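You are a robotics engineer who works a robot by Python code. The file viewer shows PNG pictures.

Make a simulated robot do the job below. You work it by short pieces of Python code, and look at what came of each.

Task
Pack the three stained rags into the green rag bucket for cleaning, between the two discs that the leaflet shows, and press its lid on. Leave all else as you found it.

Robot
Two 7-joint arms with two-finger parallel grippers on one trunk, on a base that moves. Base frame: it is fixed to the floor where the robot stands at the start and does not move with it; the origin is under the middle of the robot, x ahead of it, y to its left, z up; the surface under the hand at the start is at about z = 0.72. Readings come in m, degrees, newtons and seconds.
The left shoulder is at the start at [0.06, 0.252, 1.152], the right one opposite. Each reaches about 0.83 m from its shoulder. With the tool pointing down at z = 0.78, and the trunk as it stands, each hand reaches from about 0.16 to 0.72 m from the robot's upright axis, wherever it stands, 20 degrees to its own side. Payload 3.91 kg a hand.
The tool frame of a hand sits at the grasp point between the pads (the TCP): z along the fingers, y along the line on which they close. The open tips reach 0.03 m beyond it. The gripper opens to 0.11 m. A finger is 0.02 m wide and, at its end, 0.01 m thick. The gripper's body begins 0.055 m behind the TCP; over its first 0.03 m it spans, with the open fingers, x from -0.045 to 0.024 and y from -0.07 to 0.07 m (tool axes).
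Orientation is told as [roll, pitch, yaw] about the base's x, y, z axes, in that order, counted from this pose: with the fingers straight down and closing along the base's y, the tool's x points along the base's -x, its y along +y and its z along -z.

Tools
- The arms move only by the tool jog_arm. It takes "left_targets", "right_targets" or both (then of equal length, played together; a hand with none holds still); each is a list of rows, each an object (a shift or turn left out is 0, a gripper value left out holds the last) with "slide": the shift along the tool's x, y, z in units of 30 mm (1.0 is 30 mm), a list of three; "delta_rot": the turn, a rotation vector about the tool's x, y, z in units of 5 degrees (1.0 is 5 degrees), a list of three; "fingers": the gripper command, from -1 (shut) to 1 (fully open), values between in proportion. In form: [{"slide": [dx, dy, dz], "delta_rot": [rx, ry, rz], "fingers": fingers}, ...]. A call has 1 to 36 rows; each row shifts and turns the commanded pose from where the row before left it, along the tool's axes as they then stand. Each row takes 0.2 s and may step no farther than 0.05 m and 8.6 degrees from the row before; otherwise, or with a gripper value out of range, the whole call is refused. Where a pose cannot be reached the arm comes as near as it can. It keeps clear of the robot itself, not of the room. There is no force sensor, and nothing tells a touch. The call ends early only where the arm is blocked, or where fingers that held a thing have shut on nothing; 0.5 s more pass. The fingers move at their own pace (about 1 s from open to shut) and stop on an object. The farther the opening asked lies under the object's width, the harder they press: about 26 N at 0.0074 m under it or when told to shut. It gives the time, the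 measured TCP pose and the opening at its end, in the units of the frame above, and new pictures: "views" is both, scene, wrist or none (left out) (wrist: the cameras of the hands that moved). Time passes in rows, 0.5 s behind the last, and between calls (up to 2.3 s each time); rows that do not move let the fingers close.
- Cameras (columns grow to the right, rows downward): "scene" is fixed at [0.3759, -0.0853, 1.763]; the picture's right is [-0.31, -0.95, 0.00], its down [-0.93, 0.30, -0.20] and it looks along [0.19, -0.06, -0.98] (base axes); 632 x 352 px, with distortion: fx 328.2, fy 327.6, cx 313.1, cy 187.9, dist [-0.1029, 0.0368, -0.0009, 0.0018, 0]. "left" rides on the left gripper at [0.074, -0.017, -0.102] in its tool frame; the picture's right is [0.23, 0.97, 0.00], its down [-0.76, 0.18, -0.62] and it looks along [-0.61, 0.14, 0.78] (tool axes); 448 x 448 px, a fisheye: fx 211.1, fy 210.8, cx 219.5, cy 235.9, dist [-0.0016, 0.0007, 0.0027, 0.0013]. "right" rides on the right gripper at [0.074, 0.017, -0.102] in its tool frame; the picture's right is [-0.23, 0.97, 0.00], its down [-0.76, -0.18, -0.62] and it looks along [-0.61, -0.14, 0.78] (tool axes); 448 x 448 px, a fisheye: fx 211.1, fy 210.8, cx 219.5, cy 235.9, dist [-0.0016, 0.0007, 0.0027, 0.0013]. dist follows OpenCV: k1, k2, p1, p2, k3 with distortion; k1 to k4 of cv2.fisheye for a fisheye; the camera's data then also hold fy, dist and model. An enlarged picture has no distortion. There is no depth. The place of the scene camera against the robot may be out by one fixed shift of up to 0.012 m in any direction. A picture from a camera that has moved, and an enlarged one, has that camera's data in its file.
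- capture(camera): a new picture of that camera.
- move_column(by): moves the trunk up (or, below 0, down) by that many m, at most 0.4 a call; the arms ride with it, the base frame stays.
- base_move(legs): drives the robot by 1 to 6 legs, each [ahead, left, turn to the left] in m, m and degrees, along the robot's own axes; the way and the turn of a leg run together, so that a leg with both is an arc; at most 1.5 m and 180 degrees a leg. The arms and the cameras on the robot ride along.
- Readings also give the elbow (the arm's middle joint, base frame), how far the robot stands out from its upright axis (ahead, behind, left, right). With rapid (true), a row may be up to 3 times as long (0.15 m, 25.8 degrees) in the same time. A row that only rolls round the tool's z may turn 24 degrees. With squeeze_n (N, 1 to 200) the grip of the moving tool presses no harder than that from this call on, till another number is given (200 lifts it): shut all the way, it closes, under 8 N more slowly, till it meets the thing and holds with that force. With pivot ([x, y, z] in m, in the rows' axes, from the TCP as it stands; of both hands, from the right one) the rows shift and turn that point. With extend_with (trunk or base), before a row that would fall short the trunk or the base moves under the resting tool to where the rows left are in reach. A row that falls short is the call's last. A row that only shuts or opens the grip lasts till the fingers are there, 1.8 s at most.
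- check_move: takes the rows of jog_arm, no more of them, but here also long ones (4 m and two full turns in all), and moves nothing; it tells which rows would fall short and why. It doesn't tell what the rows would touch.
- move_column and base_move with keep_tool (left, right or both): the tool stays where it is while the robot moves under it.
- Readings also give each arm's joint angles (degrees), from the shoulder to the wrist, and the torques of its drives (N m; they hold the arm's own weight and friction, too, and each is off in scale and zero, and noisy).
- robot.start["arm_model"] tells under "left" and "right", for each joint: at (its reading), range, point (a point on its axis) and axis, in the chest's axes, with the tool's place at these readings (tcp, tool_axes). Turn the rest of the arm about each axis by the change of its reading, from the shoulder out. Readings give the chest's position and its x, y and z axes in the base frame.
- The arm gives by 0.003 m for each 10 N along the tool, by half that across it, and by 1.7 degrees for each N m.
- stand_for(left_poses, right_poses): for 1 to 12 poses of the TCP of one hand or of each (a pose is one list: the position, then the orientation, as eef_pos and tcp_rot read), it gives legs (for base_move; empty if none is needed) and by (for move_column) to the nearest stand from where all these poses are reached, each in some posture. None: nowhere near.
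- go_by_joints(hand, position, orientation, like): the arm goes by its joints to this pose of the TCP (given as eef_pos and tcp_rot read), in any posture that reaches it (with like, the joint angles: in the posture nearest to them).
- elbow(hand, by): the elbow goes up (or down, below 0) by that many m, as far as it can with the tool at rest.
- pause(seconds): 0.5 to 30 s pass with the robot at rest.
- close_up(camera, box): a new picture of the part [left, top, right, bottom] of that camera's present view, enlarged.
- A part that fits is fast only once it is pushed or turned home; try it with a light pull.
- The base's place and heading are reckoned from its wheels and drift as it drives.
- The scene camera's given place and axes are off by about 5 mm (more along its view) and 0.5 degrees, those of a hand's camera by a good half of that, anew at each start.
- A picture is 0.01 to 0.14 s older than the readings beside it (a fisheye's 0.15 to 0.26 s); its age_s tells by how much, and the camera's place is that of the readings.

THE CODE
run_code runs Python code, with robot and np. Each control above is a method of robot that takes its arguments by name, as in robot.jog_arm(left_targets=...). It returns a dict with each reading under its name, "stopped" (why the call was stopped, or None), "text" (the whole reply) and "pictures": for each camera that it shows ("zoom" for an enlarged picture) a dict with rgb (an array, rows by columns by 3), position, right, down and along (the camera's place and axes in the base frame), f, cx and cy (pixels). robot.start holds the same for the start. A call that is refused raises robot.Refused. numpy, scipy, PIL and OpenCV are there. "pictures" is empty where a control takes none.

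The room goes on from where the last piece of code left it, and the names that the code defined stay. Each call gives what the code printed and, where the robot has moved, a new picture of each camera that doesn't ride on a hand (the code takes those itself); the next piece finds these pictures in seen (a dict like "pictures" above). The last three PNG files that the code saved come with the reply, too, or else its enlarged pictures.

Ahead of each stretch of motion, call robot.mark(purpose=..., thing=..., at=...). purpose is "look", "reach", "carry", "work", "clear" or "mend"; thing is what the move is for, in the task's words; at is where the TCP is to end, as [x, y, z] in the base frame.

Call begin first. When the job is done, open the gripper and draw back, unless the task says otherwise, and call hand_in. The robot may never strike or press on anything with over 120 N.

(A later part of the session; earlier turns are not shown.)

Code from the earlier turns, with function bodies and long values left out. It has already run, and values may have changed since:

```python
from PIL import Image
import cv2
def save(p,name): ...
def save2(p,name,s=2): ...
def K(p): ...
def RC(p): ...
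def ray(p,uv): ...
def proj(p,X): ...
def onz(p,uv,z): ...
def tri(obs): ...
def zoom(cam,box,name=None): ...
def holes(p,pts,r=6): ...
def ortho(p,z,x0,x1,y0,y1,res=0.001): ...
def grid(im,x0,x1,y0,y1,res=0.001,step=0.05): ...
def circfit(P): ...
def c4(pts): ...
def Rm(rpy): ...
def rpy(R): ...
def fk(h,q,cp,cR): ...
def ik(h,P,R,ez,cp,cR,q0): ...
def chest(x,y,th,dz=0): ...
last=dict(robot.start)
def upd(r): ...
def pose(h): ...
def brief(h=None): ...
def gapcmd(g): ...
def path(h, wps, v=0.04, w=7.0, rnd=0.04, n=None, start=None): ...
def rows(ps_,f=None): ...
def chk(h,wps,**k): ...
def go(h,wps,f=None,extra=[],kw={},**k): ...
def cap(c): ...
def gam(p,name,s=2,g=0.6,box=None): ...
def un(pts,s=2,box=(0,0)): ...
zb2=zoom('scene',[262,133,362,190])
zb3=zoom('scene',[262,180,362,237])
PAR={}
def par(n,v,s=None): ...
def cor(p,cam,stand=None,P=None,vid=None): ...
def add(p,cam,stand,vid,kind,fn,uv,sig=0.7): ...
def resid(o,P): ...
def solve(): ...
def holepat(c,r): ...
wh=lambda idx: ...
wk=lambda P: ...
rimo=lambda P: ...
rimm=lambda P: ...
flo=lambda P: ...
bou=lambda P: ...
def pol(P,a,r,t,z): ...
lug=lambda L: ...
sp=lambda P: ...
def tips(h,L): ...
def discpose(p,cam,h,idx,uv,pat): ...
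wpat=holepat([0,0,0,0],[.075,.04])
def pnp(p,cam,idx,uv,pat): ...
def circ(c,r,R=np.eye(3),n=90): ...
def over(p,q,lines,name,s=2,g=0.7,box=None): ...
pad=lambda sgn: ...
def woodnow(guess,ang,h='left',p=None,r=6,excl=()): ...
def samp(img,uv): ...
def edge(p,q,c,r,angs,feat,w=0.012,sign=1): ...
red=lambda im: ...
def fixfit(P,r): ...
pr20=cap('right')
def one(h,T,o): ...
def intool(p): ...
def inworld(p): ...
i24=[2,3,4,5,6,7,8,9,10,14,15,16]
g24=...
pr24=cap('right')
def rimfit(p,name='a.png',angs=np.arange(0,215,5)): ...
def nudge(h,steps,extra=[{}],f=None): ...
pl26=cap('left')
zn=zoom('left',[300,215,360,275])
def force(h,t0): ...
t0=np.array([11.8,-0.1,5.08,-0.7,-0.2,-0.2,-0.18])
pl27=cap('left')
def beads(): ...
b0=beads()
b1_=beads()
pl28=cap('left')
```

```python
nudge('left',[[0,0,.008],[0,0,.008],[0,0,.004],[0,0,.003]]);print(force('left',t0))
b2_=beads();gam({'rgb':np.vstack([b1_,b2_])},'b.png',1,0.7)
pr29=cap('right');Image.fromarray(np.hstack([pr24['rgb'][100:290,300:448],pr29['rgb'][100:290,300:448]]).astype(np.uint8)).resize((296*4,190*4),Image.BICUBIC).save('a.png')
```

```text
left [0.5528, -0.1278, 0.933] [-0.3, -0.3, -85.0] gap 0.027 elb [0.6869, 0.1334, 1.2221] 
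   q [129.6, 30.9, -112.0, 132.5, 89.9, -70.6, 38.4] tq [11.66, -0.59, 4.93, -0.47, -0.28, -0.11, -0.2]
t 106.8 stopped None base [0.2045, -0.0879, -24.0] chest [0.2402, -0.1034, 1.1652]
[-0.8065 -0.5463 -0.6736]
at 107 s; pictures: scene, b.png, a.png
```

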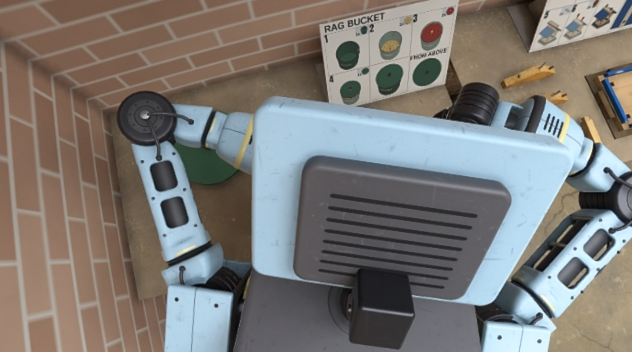

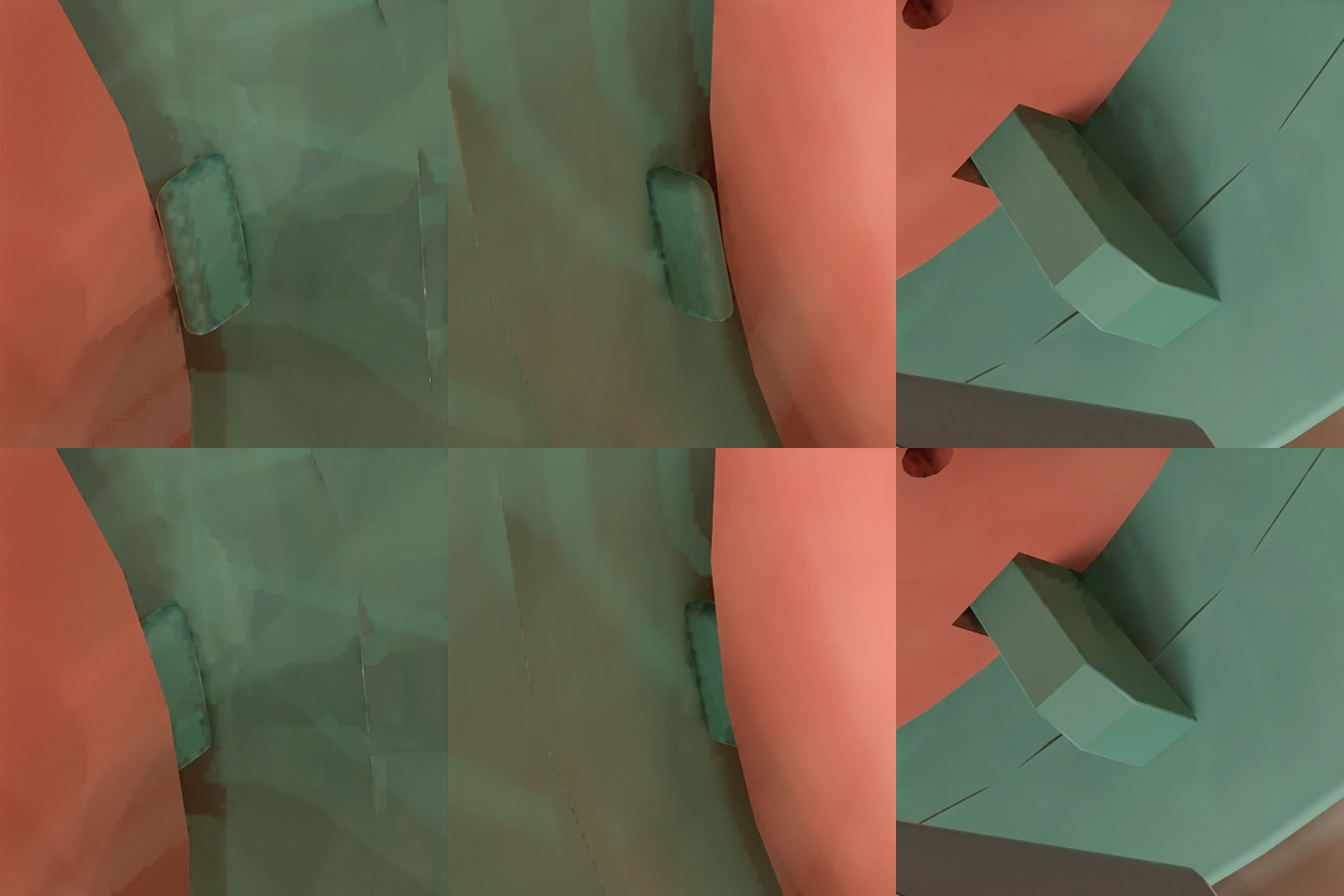

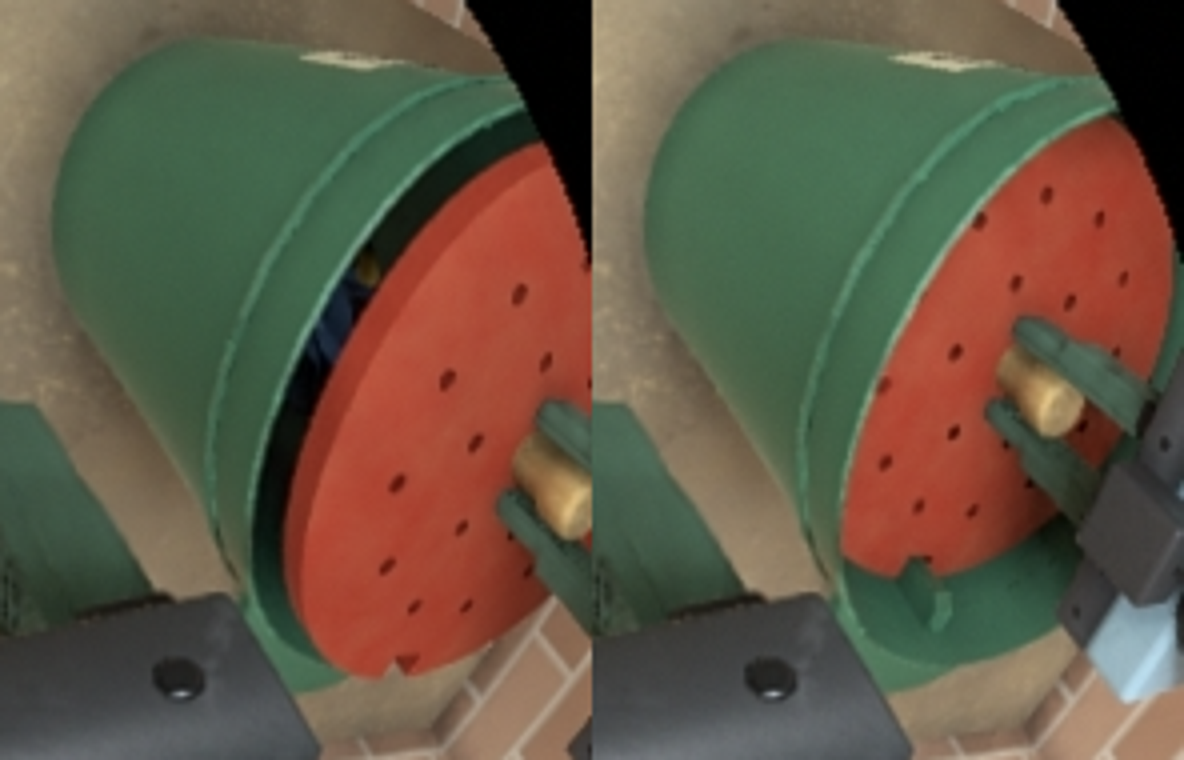

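```python
robot.mark(purpose='work',thing='red disc',at=[0.552,-0.128,0.927])
up=[[0,0,s] for s in(.006,.012,.014,.010,.004)]
dn=[[0,0,-s] for s in(.005,.012,.014,.010,.007,.005,.005,.005,.005,.005,.005)]
dn[0][0]=-0.0004
nudge('left',up+dn,extra=[{},{}]);print(force('left',t0))
b3_=beads();gam({'rgb':np.vstack([b1_,b3_])},'b.png',1,0.7)
pl30=cap('left');gam(pl30,'a.png',2,0.7);discpose(inworld(pl30),'left','left',i24,holes(pl30,g24,7),wpat)
```

```text
left [0.5544, -0.1292, 0.9288] [-0.1, -0.4, -85.2] gap 0.027 elb [0.6886, 0.1292, 1.2204] 
   q [130.3, 30.7, -112.5, 132.3, 89.8, -70.3, 38.3] tq [10.54, -0.4, 4.18, -0.12, -0.12, 0.23, -0.17]
t 110.5 stopped stopped in row 17 (left hand): the arm was blocked; the commanded pose is now the measured one base [0.2045, -0.088, -24.0] chest [0.2392, -0.1044, 1.1618]
[-1.4493 -0.1949 -3.6061]
centre [ 0.5529 -0.1293  0.8969] rpy [ -0.1754  -0.1241 -76.8569] in tool [ 0.0003 -0.0015  0.0319]
at 111 s; pictures: scene, b.png, a.png
```

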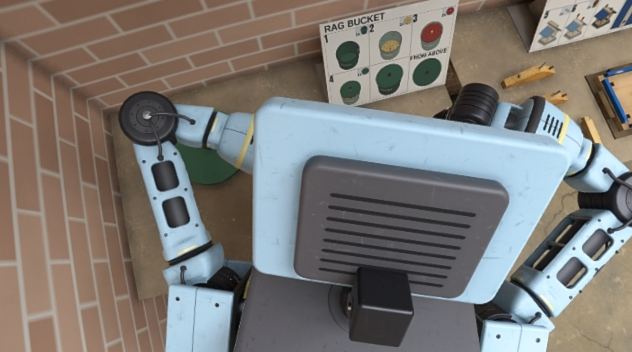

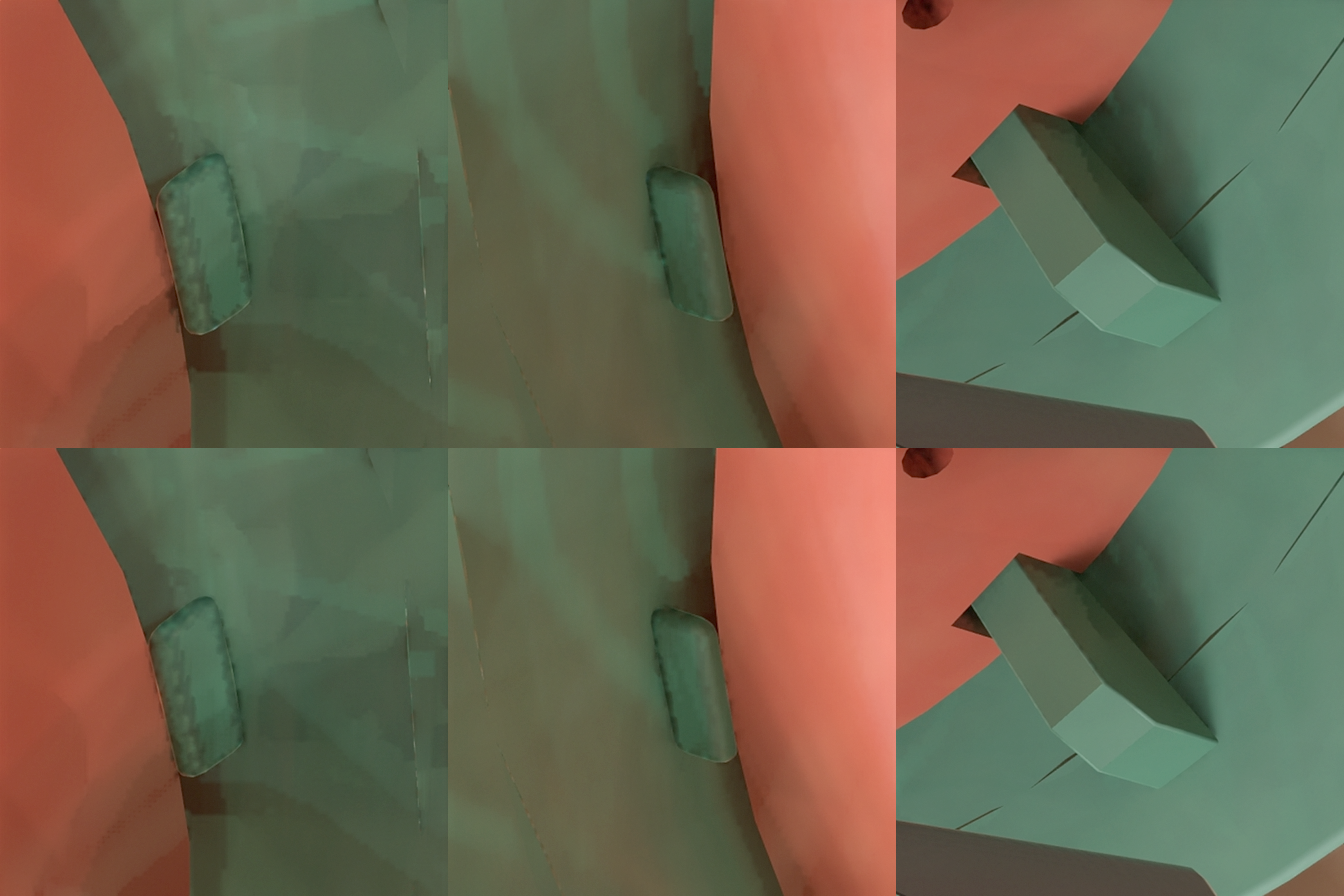

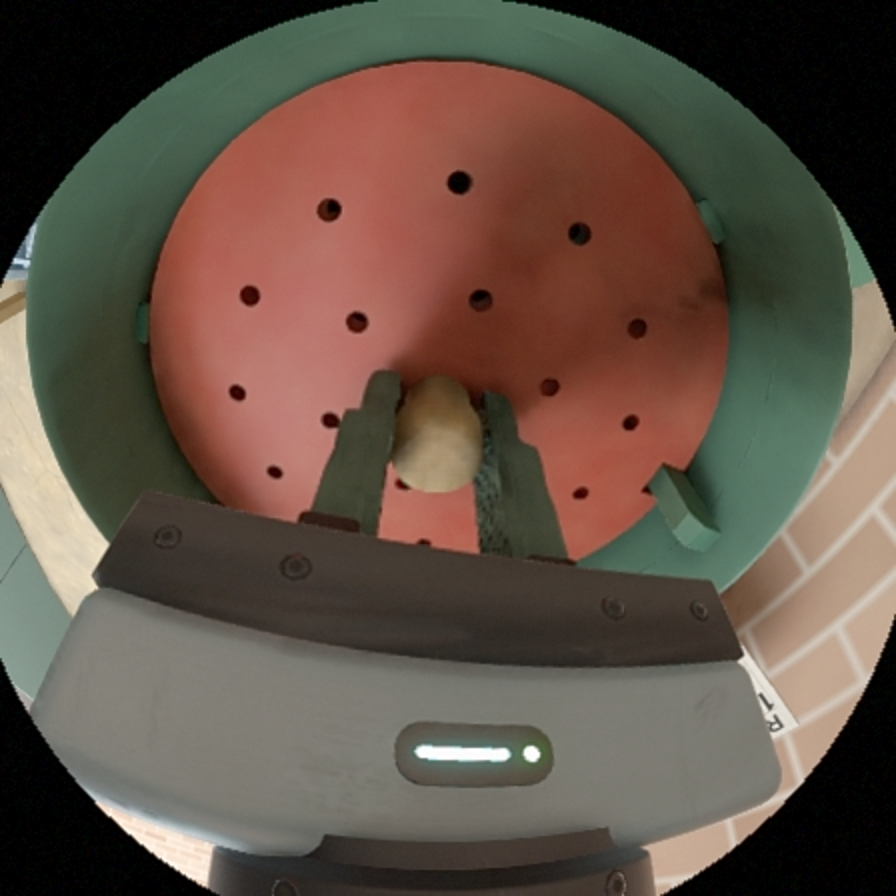

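```python
nudge('left',[[0,0,.0015],[0,0,.0015]]);print(force('left',t0))
b4_=beads();gam({'rgb':np.vstack([b3_,b4_])},'b.png',1,0.7)
```

```text
left [0.5542, -0.129, 0.9296] [-0.3, -0.2, -85.1] gap 0.027 elb [0.6862, 0.1342, 1.2219] 
   q [130.3, 30.9, -112.3, 132.4, 90.1, -70.3, 38.2] tq [12.42, 0.39, 5.36, -0.31, -0.22, -0.24, -0.2]
t 111.5 stopped None base [0.2045, -0.0879, -24.0] chest [0.2418, -0.1043, 1.1616]
[0.0051 1.6236 2.7614]
at 112 s; pictures: scene, b.png
```

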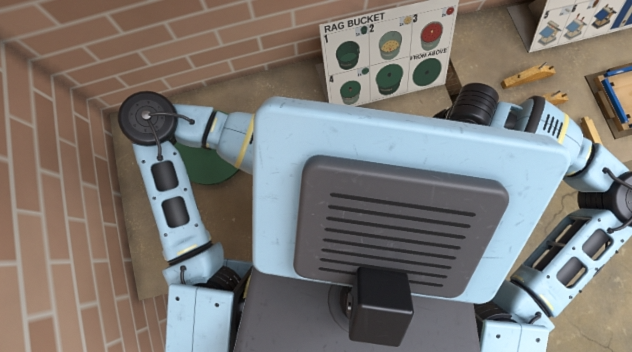

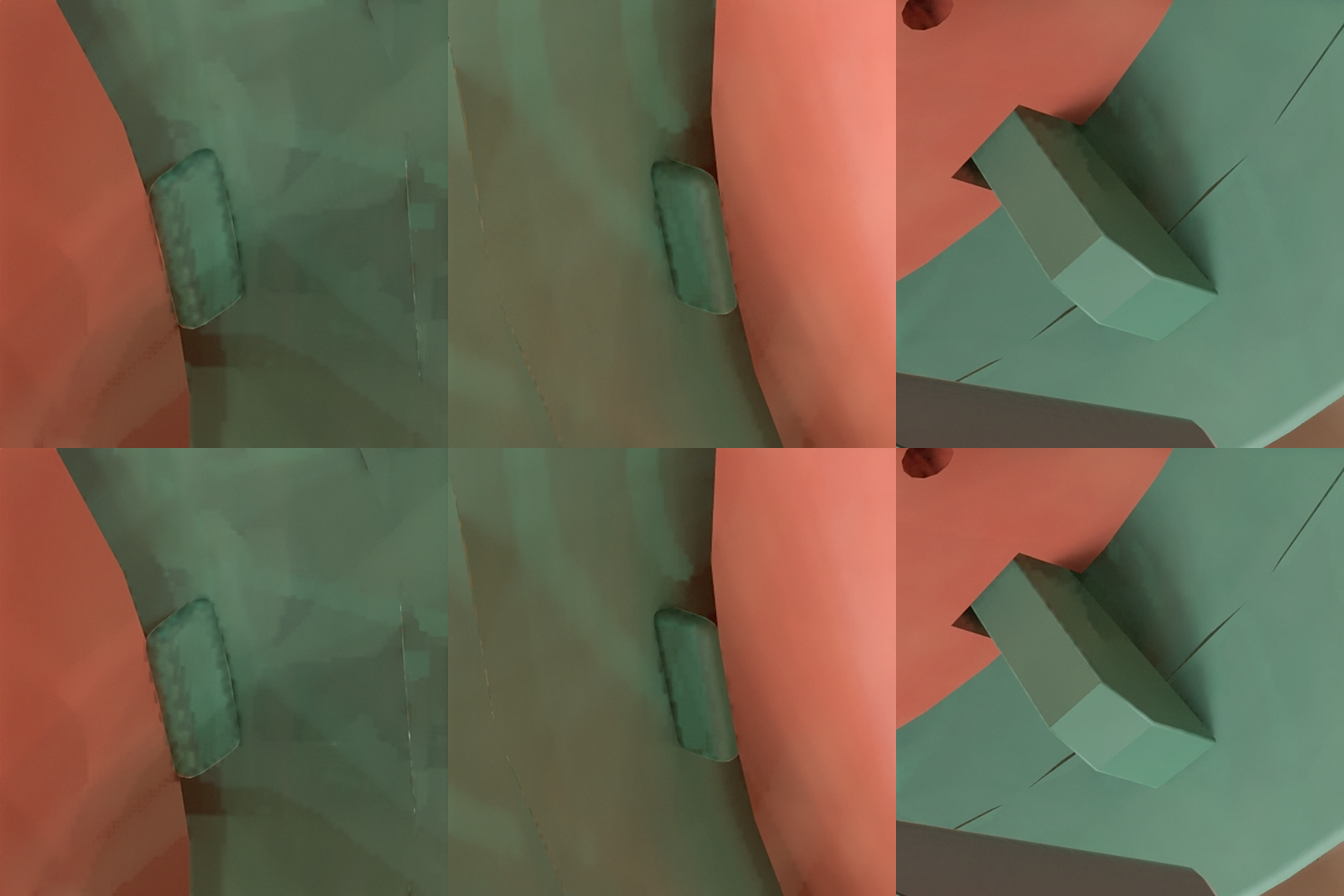

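```python
nudge('left',[[0,0,.0012]]);print(force('left',t0))
b5_=beads();gam({'rgb':np.vstack([b4_,b5_])},'b.png',1,0.7)
```

```text
left [0.5544, -0.1289, 0.9325] [-0.2, -0.4, -85.0] gap 0.027 elb [0.6888, 0.1301, 1.2236] 
   q [130.4, 30.9, -112.1, 132.4, 90.3, -70.4, 38.1] tq [12.21, 0.12, 5.24, -0.21, -0.2, -0.25, -0.18]
t 112.0 stopped None base [0.2045, -0.0879, -24.0] chest [0.2417, -0.1043, 1.1617]
[-0.4463  1.3673  2.0956]
at 112 s; pictures: scene, b.png
```

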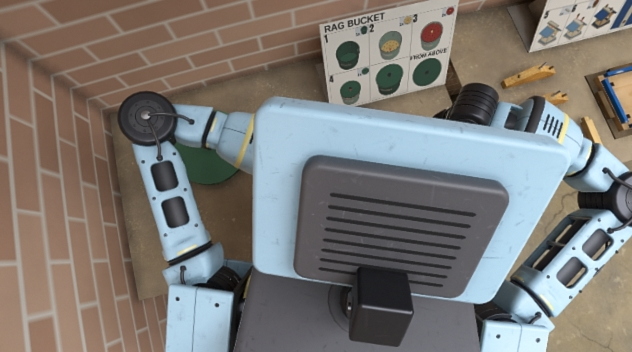

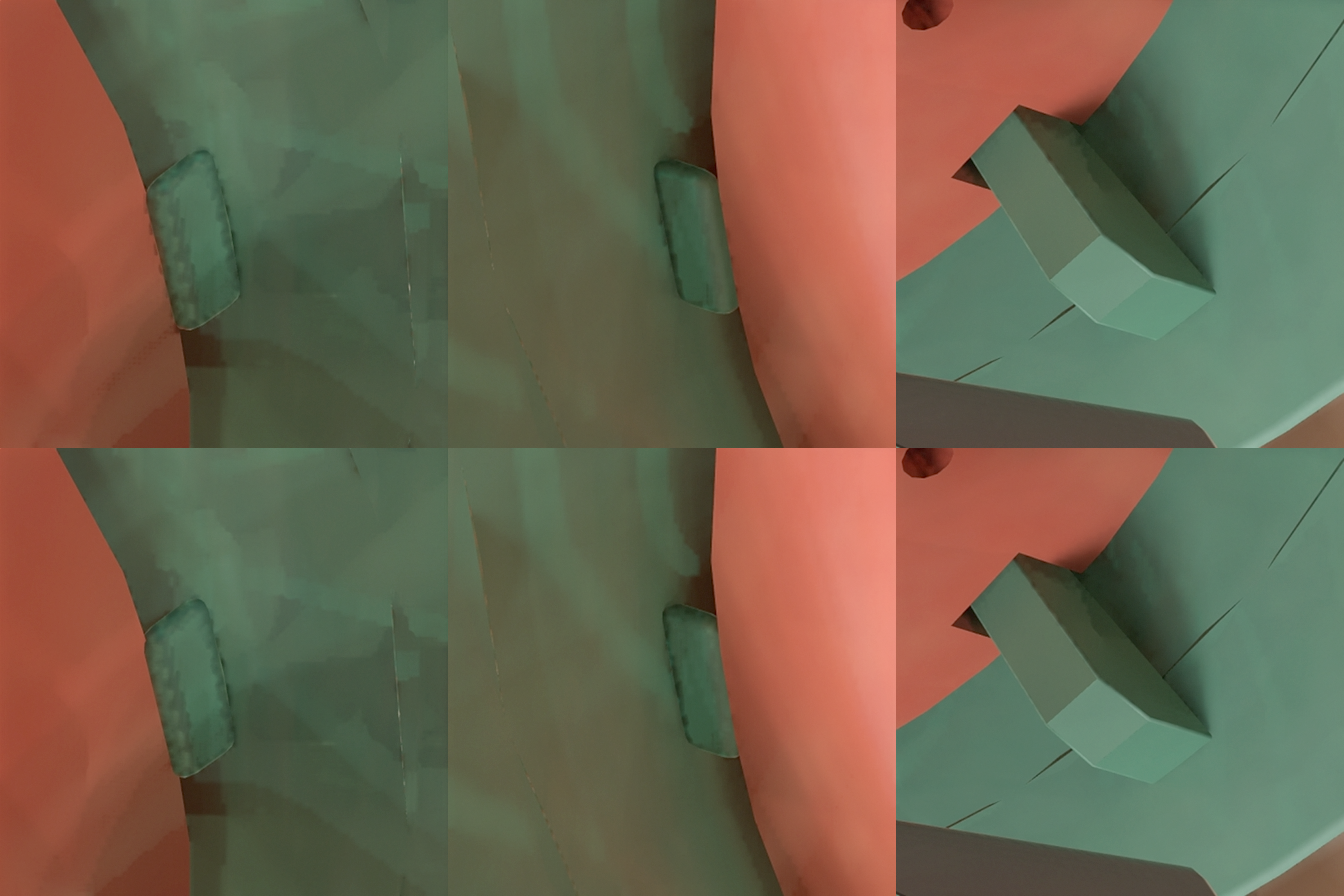

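```python
def oncone(q,uv,c,rf):
    out=[]
    for d in ray(q,uv):
        t=np.linspace(0.01,1.2,24000);X=q['position']+t[:,None]*d;f=np.linalg.norm(X[:,:2]-c,axis=1)-rf(X[:,2])
        k=np.where((f[:-1]<0)&(f[1:]>=0))[0];out.append(X[k[0]] if len(k) else np.full(3,np.nan))
    return np.array(out)
def polar(X,c): X=np.atleast_2d(X);return np.c_[np.linalg.norm(X[:,:2]-c,axis=1),np.degrees(np.arctan2(X[:,1]-c[1],X[:,0]-c[0])),X[:,2]]
q=cor(zb2,'scene');c=PAR['b']
print('lug top',polar(onz(q,un([(951,297),(1026,366),(914,335),(988,403),(122,615),(148,514)]),0.8826),c))
wall=lambda z:0.1175+(z-0.8826)*0.093
print('bead wall',polar(oncone(q,un([(977,285),(1023,326),(127,513),(110,578)]),c,wall),c))
for z in(0.897,0.9,0.903):print('bead in',polar(onz(q,un([(961,298),(1008,339),(146,517),(128,582)]),z),c)[:,0],polar(onz(cor(zb3,'scene'),un([(741,601),(808,584)]),z),c)[:,0])
za=zoom('left',[335,92,375,132]);gam(za,'a.png',2,0.6);zb_=zoom('left',[52,142,92,182]);gam(zb_,'b.png',2,0.6)
zz=zoom('right',[110,225,290,290]);
pr31=cap('right');Image.fromarray(np.hstack([pr24['rgb'][90:290,290:448],pr31['rgb'][90:290,290:448]]).astype(np.uint8)).resize((316*4,200*4),Image.BICUBIC).save('c.png')
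```

```text
lug top [[  0.1158 -56.4941   0.8826]
 [  0.1159 -68.0393   0.8826]
 [  0.1035 -55.8943   0.8826]
 [  0.1036 -68.6078   0.8826]
 [  0.1155  63.6828   0.8826]
 [  0.1161  51.8966   0.8826]]
bead wall [[  0.1185 -58.5612   0.8939]
 [  0.1186 -65.321    0.8944]
 [  0.1185  53.4579   0.893 ]
 [  0.1183  60.6318   0.891 ]]
bead in [0.113  0.1134 0.1133 0.1131] [0.1122 0.1126]
bead in [0.1122 0.1126 0.1127 0.1126] [0.1124 0.1128]
bead in [0.1114 0.1119 0.1121 0.1121] [0.1126 0.113 ]
at 112 s; pictures: a.png, b.png, c.png
```

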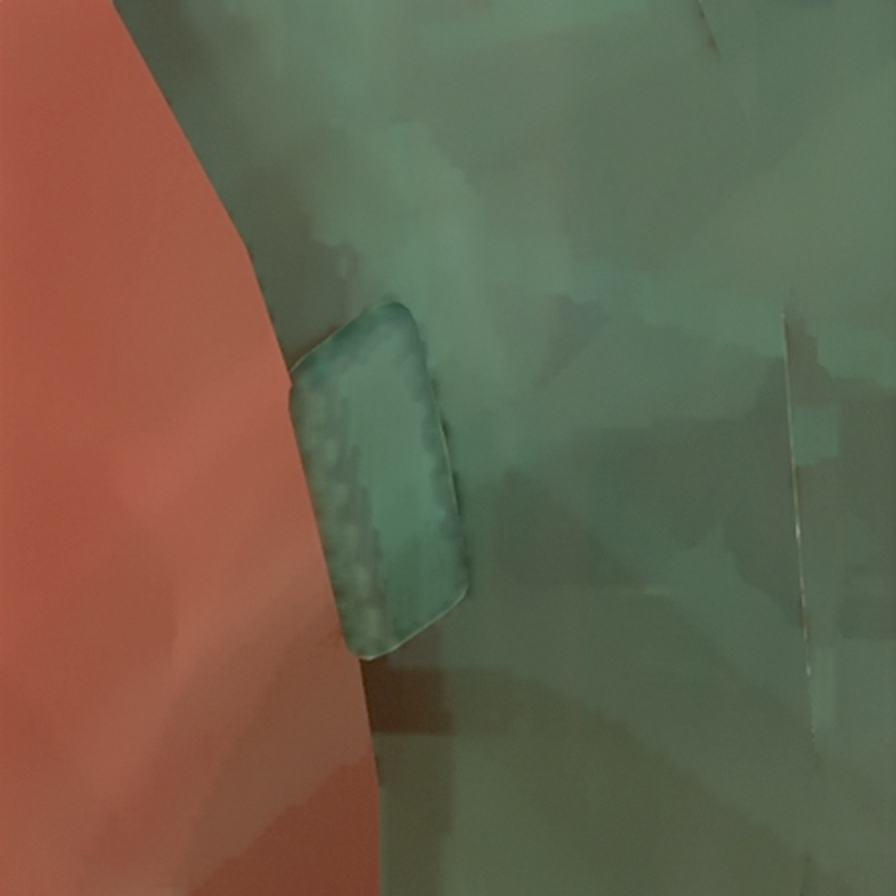

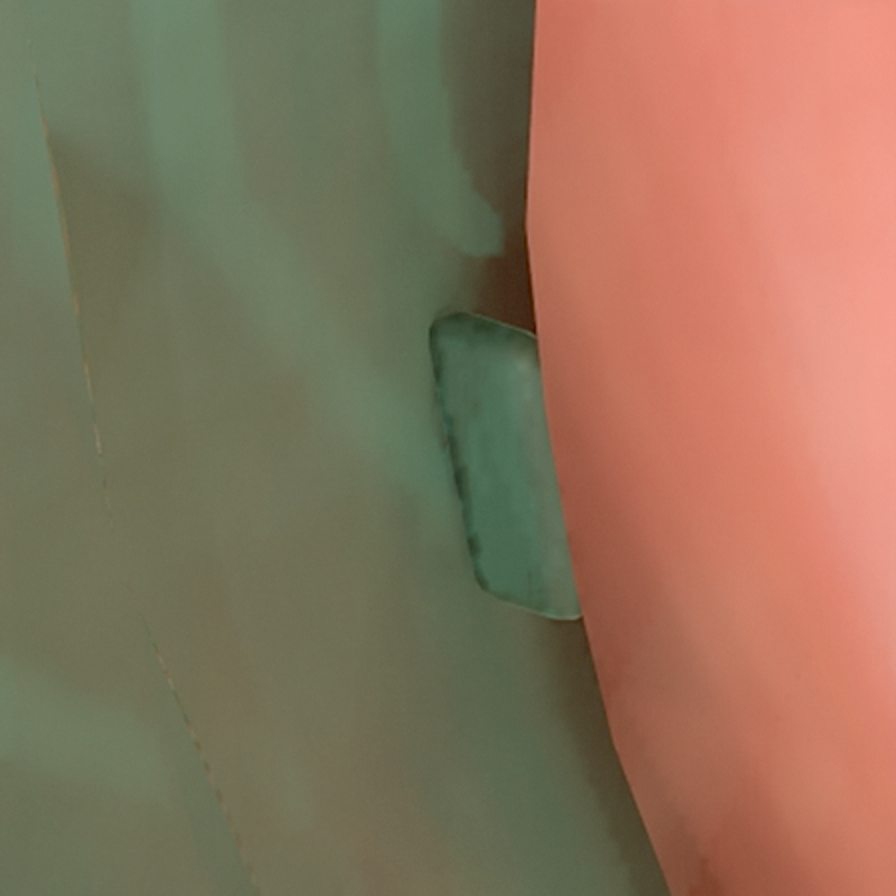

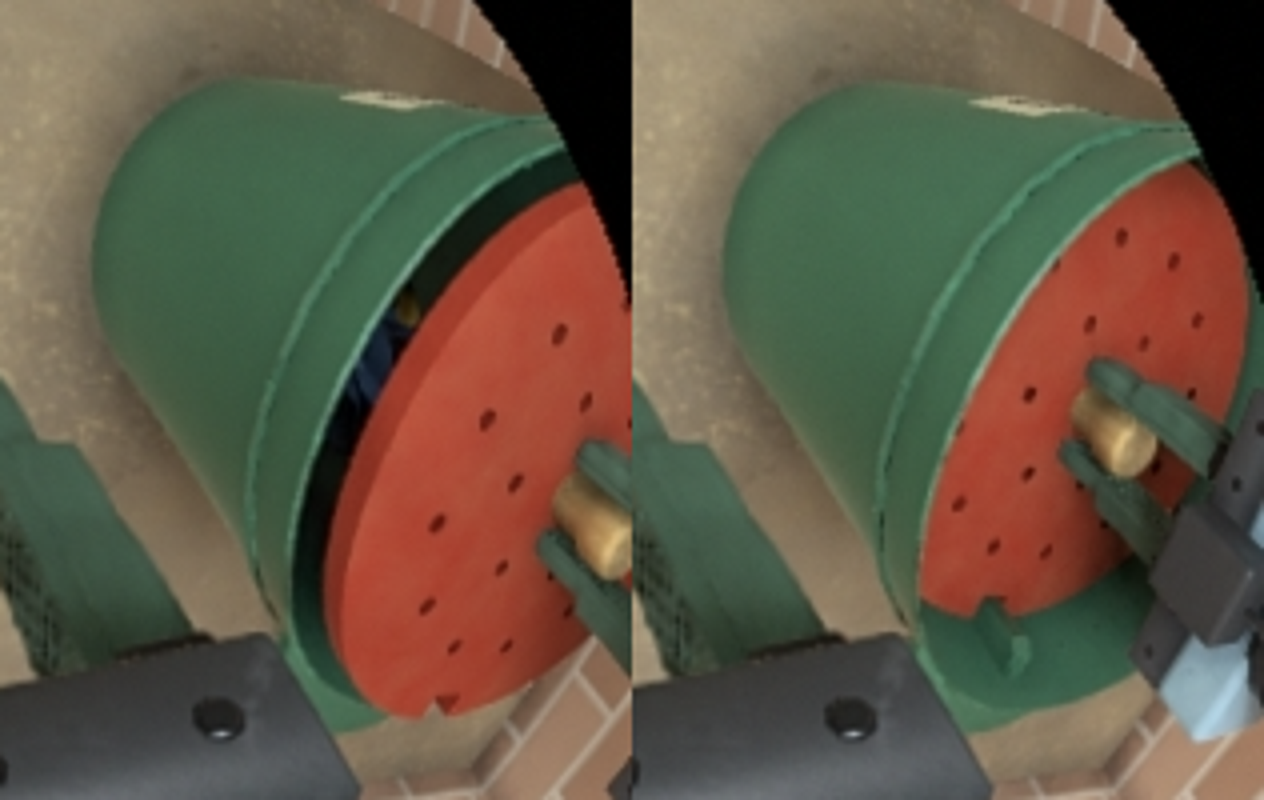

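```python
wall=lambda z:0.1158+(z-0.8826)*0.085
camR={'position':np.array([0.0743,0.0174,-0.102]),'right':np.array([-0.2278,0.9737,0]),'down':np.array([-0.7619,-0.1783,-0.6227]),'along':np.array([-0.6063,-0.1419,0.7825])}
def mk(p,cam,P,o):
    R=Rm(o);q=dict(p);q.update({k:R@v for k,v in cam.items()});q['position']=q['position']+P;return q
q=cor(mk(pr20,camR,[0.5433,-0.1296,0.8458],[-0.1,-0.1,-34.9]),'right');c=np.array([0.5485,-0.1335])
print(polar(oncone(q,un([(848,440),(826,508),(881,490),(863,533)]),c,wall),c))
q=cor(pr20,'right');e=edge(pr20,q,[*c,0.946],0.1248,np.r_[100:150:5,200:330:5],red,w=0.006)
for z in(0.944,0.946,0.948):print(z,circfit(onz(q,e,z)))
ims=[]
for b in([250,62,295,102],[107,148,152,188],[238,212,283,252]):
    im=np.asarray(pr20['rgb'])[b[1]:b[3],b[0]:b[2],1].astype(float);im=(im-im.min())/(np.percentile(im,99.5)-im.min());ims.append(cv2.resize((np.clip(im,0,1)*255).astype(np.uint8),None,fx=10,fy=10,interpolation=cv2.INTER_CUBIC))
Image.fromarray(np.hstack(ims)).save('a.png')
q=cor(intool(pl30),'left');X,R=pnp(intool(pl30),'left',i24,holes(pl30,g24,7),wpat)
qd=dict(q);qd['position']=R.T@(q['position']-X)
for k in('right','down','along'):qd[k]=R.T@q[k]
e=edge(pl30,qd,[0,0,.052],.1248,np.r_[70:100:3,255:285:3],red,w=0.005)
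for z in(0.05,0.052,0.054):print(z,np.median(np.linalg.norm(onz(qd,e,z)[:10,:2],axis=1)),np.median(np.linalg.norm(onz(qd,e,z)[10:,:2],axis=1)))
e=edge(pl30,qd,[0,0,0],.1135,np.r_[90:290:10],red,w=0.004,sign=-1);print(circfit(onz(qd,e,0)))
```

```text
[[ 0.1157 64.1609  0.8821]
 [ 0.1159 51.8622  0.8834]
 [ 0.1171 61.6734  0.8979]
 [ 0.1172 54.1418  0.8991]]
0.944 (array([ 0.5506, -0.1318,  0.1271]), 0.0010019504055607585)
0.946 (array([ 0.5498, -0.1322,  0.1256]), 0.0009900370409527568)
0.948 (array([ 0.549 , -0.1326,  0.1241]), 0.0009781236763447524)
0.05 0.12717349732999156 0.1275509490259223
0.052 0.12375314871389062 0.12453090309897219
0.054 0.1201837313317429 0.12157884189228856
(array([0.0002, 0.0002, 0.1131]), 0.00011113128543785764)
at 112 s; pictures: a.png
```

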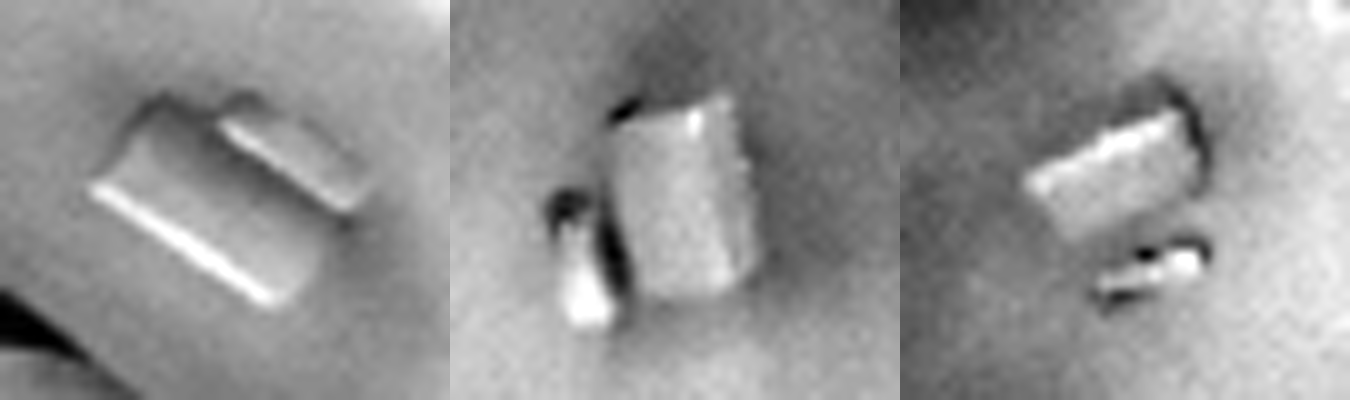

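```python
nudge('left',[[0,0,.001],[0,0,.001]]);print(force('left',t0))
b6_=beads();gam({'rgb':np.vstack([b5_,b6_])},'b.png',1,0.7)
```

```text
left [0.5544, -0.1283, 0.9324] [-0.2, -0.3, -85.1] gap 0.027 elb [0.6888, 0.1301, 1.2236] 
   q [130.6, 31.0, -112.0, 132.4, 90.6, -70.6, 38.0] tq [12.43, 0.15, 5.42, -0.38, -0.14, -0.29, -0.2]
t 112.8 stopped None base [0.2045, -0.0879, -24.0] chest [0.2417, -0.1043, 1.1617]
[-0.2049  1.2523  2.6743]
at 113 s; pictures: scene, b.png
```

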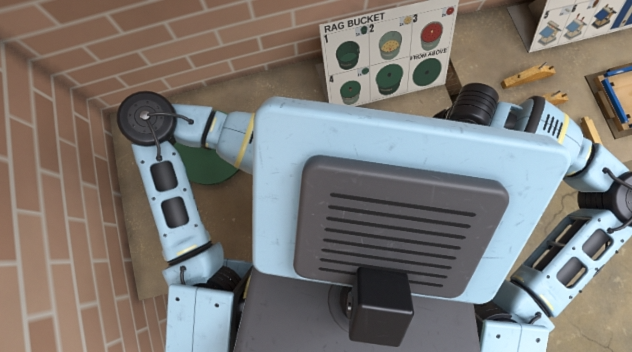

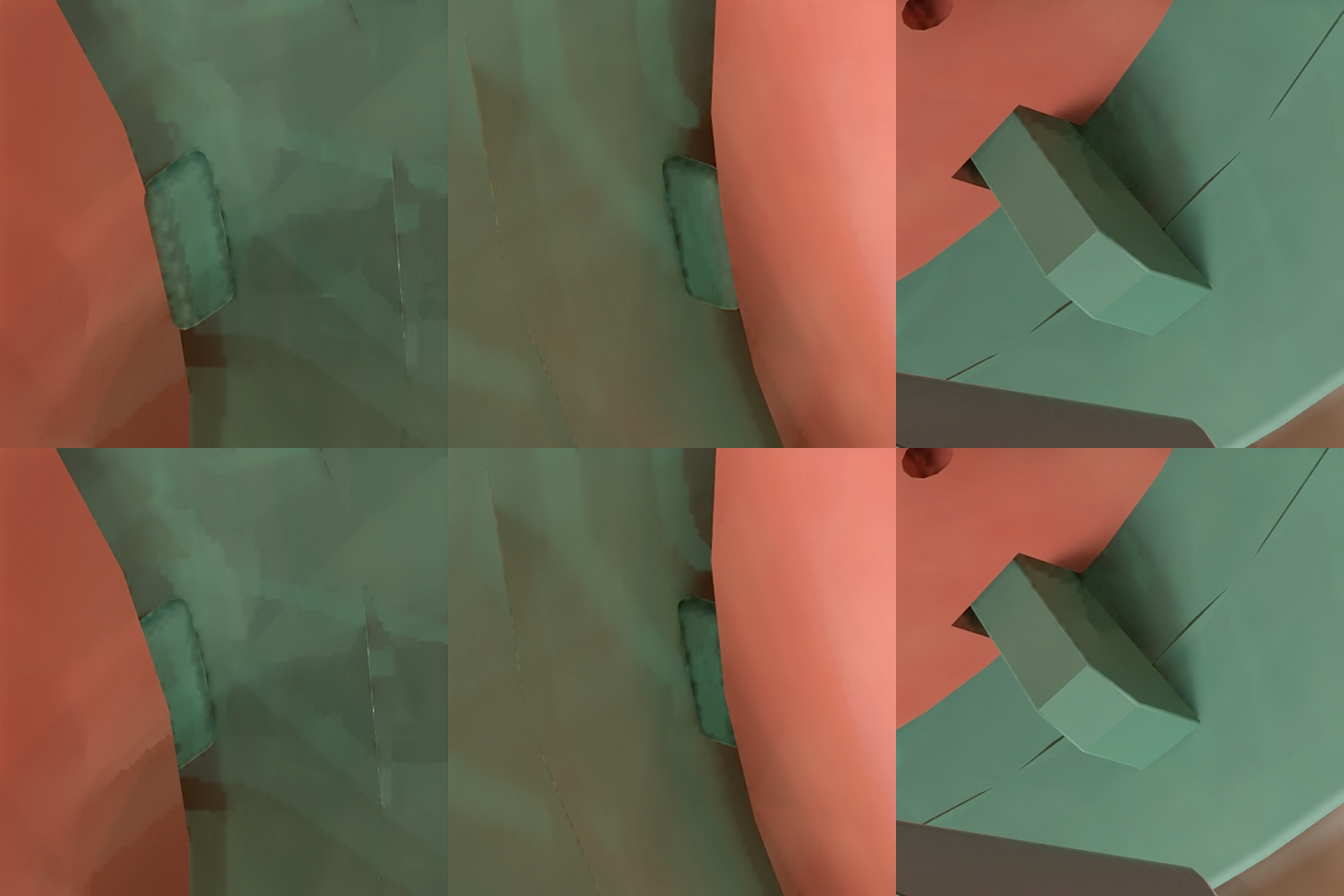

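```python
robot.mark(purpose='work',thing='red disc',at=[0.554,-0.128,0.929])
nudge('left',[[0,0,s] for s in(.008,.016,.02,.018,.01)]);print(force('left',t0))
tup=np.array(last['left_joint torques'])
pl32=cap('left');gam(pl32,'a.png',2,0.7);discpose(inworld(pl32),'left','left',i24,holes(pl32,g24,7),wpat)
gam(cap('right'),'b.png',5,0.7,[300,100,448,290])
```

```text
left [0.5551, -0.1286, 1.0047] [-0.2, -0.3, -85.0] gap 0.027 elb [0.6758, 0.1496, 1.2612] 
   q [138.6, 32.9, -104.8, 132.1, 103.6, -75.6, 34.2] tq [11.9, 0.0, 5.25, -1.26, -0.21, -0.2, -0.15]
t 114.2 stopped None base [0.2045, -0.0878, -24.0] chest [0.2417, -0.1044, 1.1616]
[ 0.9038 -0.838   0.0349]
centre [ 0.5535 -0.1286  0.9728] rpy [ -0.2473  -0.1337 -76.6611] in tool [ 0.0003 -0.0015  0.0319]
at 114 s; pictures: scene, a.png, b.png
```

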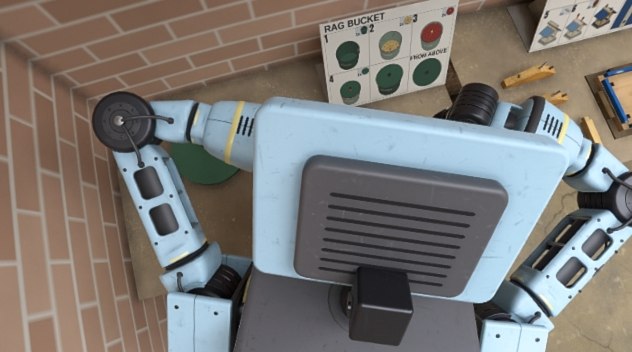

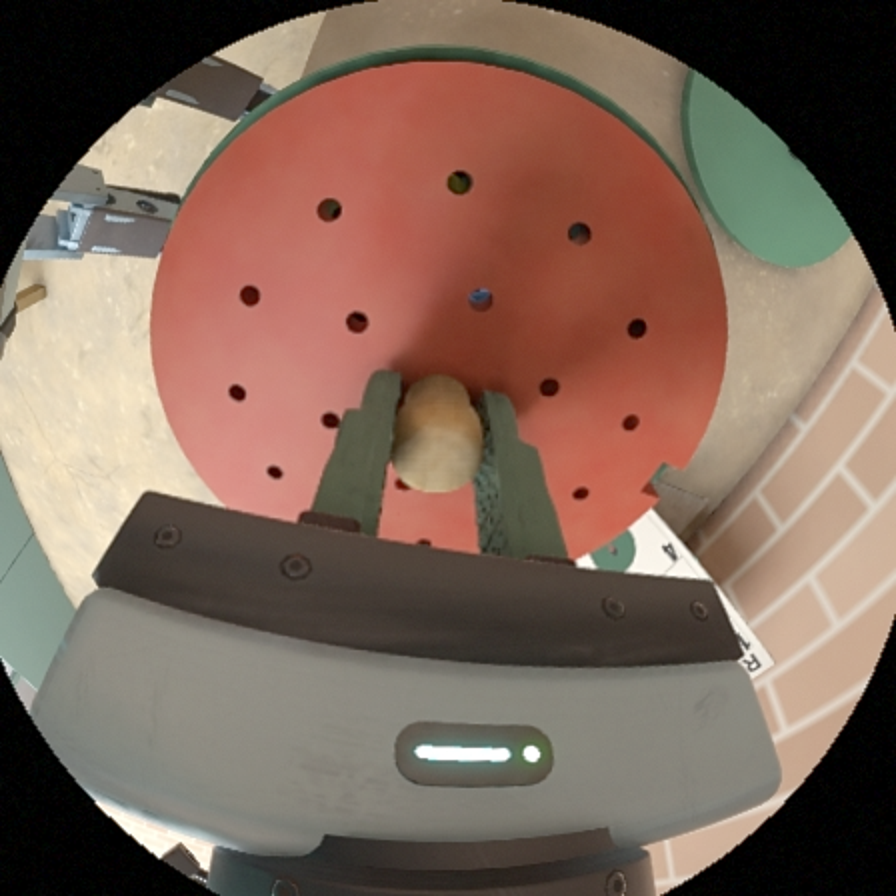

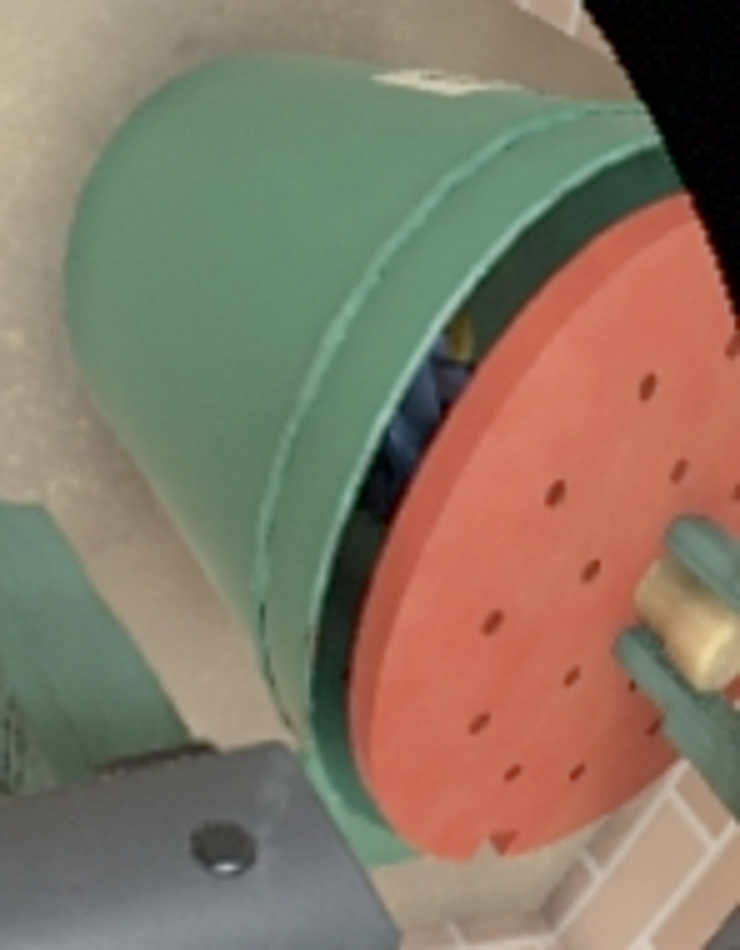

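```python
nudge('left',[[0,0,-s] for s in(.008,.015,.015,.014,.01,.006,.003)],extra=[]);print(force('left',t0))
bs=[beads()]
for k in range(2):
    nudge('left',[[0,0,-.0015],[0,0,-.0015]],extra=[]);print(force('left',t0));bs.append(beads())
gam({'rgb':np.vstack([b[100:380] for b in bs+[b3_]])},'b.png',1,0.7)
```

```text
left [0.5543, -0.1289, 0.9331] [-0.2, -0.3, -85.1] gap 0.027 elb [0.6885, 0.1301, 1.2249] 
   q [130.7, 30.8, -112.1, 132.2, 90.8, -70.4, 37.9] tq [11.93, 0.08, 5.27, -0.5, -0.2, -0.13, -0.22]
t 115.9 stopped None base [0.2045, -0.0878, -24.0] chest [0.2403, -0.1037, 1.1627]
[-0.2461  0.4111  0.9628]
left [0.5538, -0.1288, 0.9304] [-0.2, -0.3, -85.0] gap 0.027 elb [0.6896, 0.1316, 1.2223] 
   q [130.4, 30.7, -112.3, 132.2, 90.3, -70.3, 38.1] tq [11.87, -0.06, 5.02, -0.04, -0.28, -0.12, -0.14]
t 116.6 stopped None base [0.2045, -0.0879, -24.0] chest [0.2403, -0.1037, 1.1627]
[-0.9062  1.0454  0.9995]
left [0.555, -0.128, 0.9282] [-0.1, -0.3, -85.0] gap 0.027 elb [0.688, 0.1287, 1.2226] 
   q [130.1, 30.7, -112.5, 132.2, 89.8, -70.2, 38.3] tq [11.44, -0.39, 4.61, -0.28, -0.4, -0.22, -0.13]
t 117.3 stopped None base [0.2045, -0.0878, -24.0] chest [0.2401, -0.1036, 1.1627]
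[-0.6357  0.2614 -1.1892]
at 117 s; pictures: scene, b.png
```

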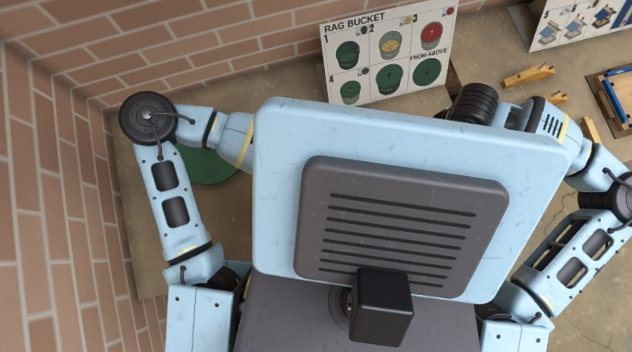

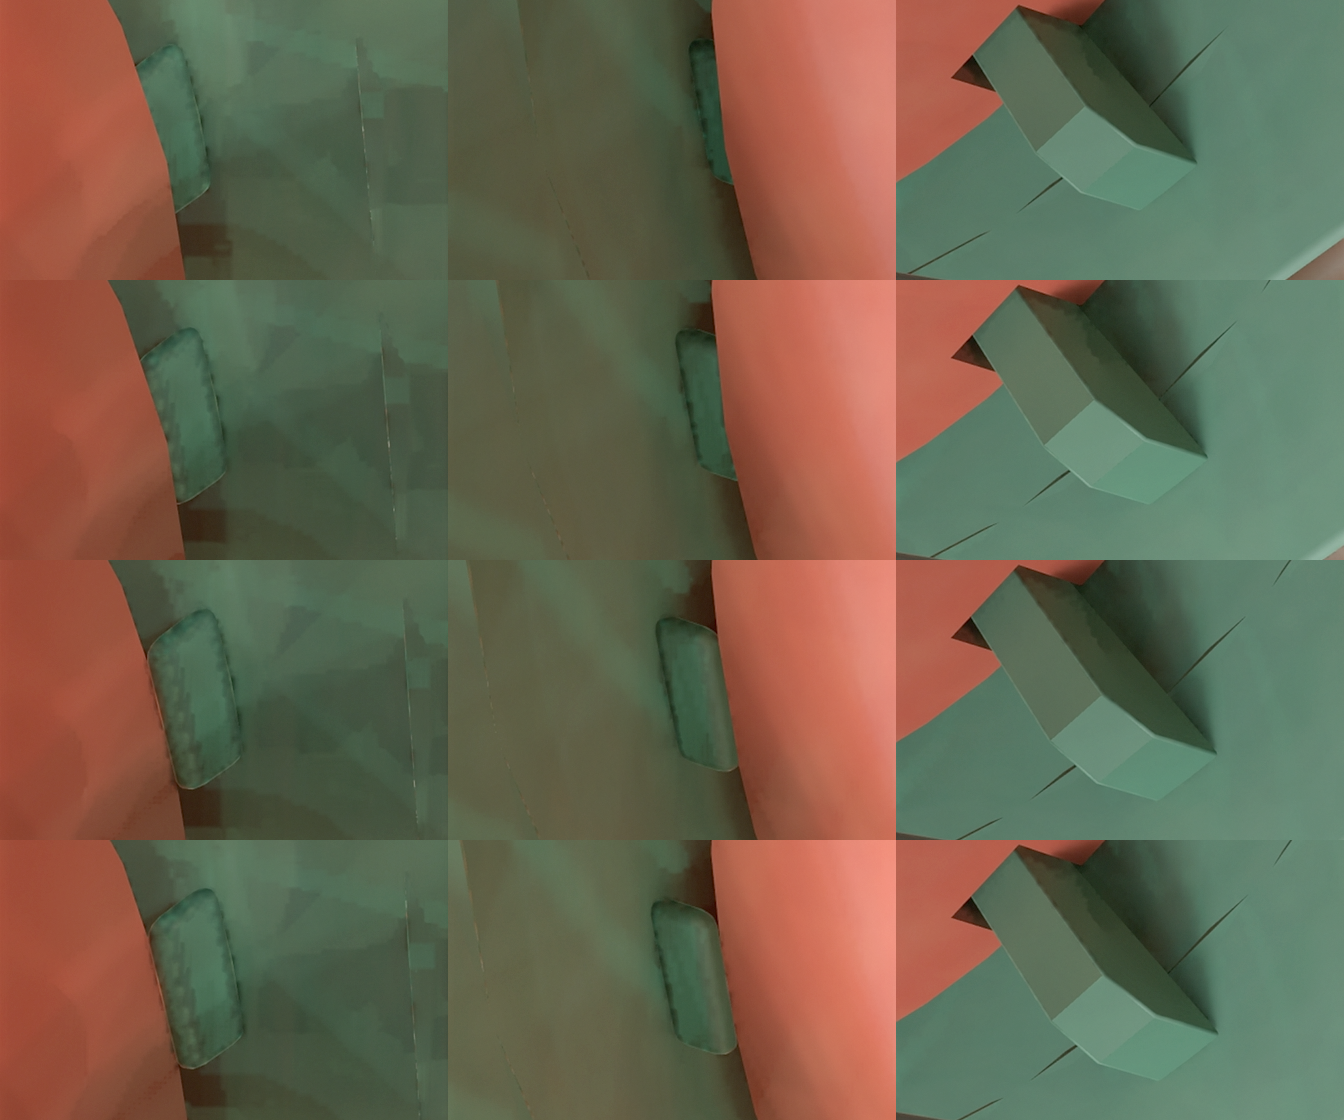

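```python
nudge('left',[[0,0,-.004]]*4+[[0,0,-.003]],extra=[{},{}]);print(force('left',t0));bs=[beads()]
if not last['stopped']:
    nudge('left',[[0,0,.004]]*3+[[0,0,.003],[0,0,.002],[0,0,.001]],extra=[{}]);print(force('left',t0));bs.append(beads())
gam({'rgb':np.vstack([b[100:380] for b in bs+[b3_]])},'b.png',1,0.7)
```

```text
left [0.5542, -0.1283, 0.9282] [0.1, -0.3, -85.0] gap 0.027 elb [0.6879, 0.1296, 1.218] 
   q [129.6, 30.7, -112.5, 132.0, 89.4, -70.4, 38.2] tq [2.35, -1.91, -2.96, -0.93, -1.17, 1.56, -0.15]
t 118.8 stopped None base [0.2044, -0.0878, -24.0] chest [0.2394, -0.1033, 1.1636]
[ -0.5627  -6.1244 -35.9425]
left [0.5542, -0.1283, 0.9282] [0.1, -0.3, -85.0] gap 0.027 elb [0.6917, 0.1323, 1.2184] 
   q [129.6, 30.8, -112.3, 132.4, 89.3, -70.6, 38.6] tq [11.41, -0.26, 4.71, -0.31, -0.27, -0.22, -0.21]
t 120.5 stopped None base [0.2045, -0.0879, -24.0] chest [0.2413, -0.1047, 1.1632]
[-0.6416  0.4114 -0.9336]
at 120 s; pictures: scene, b.png
```

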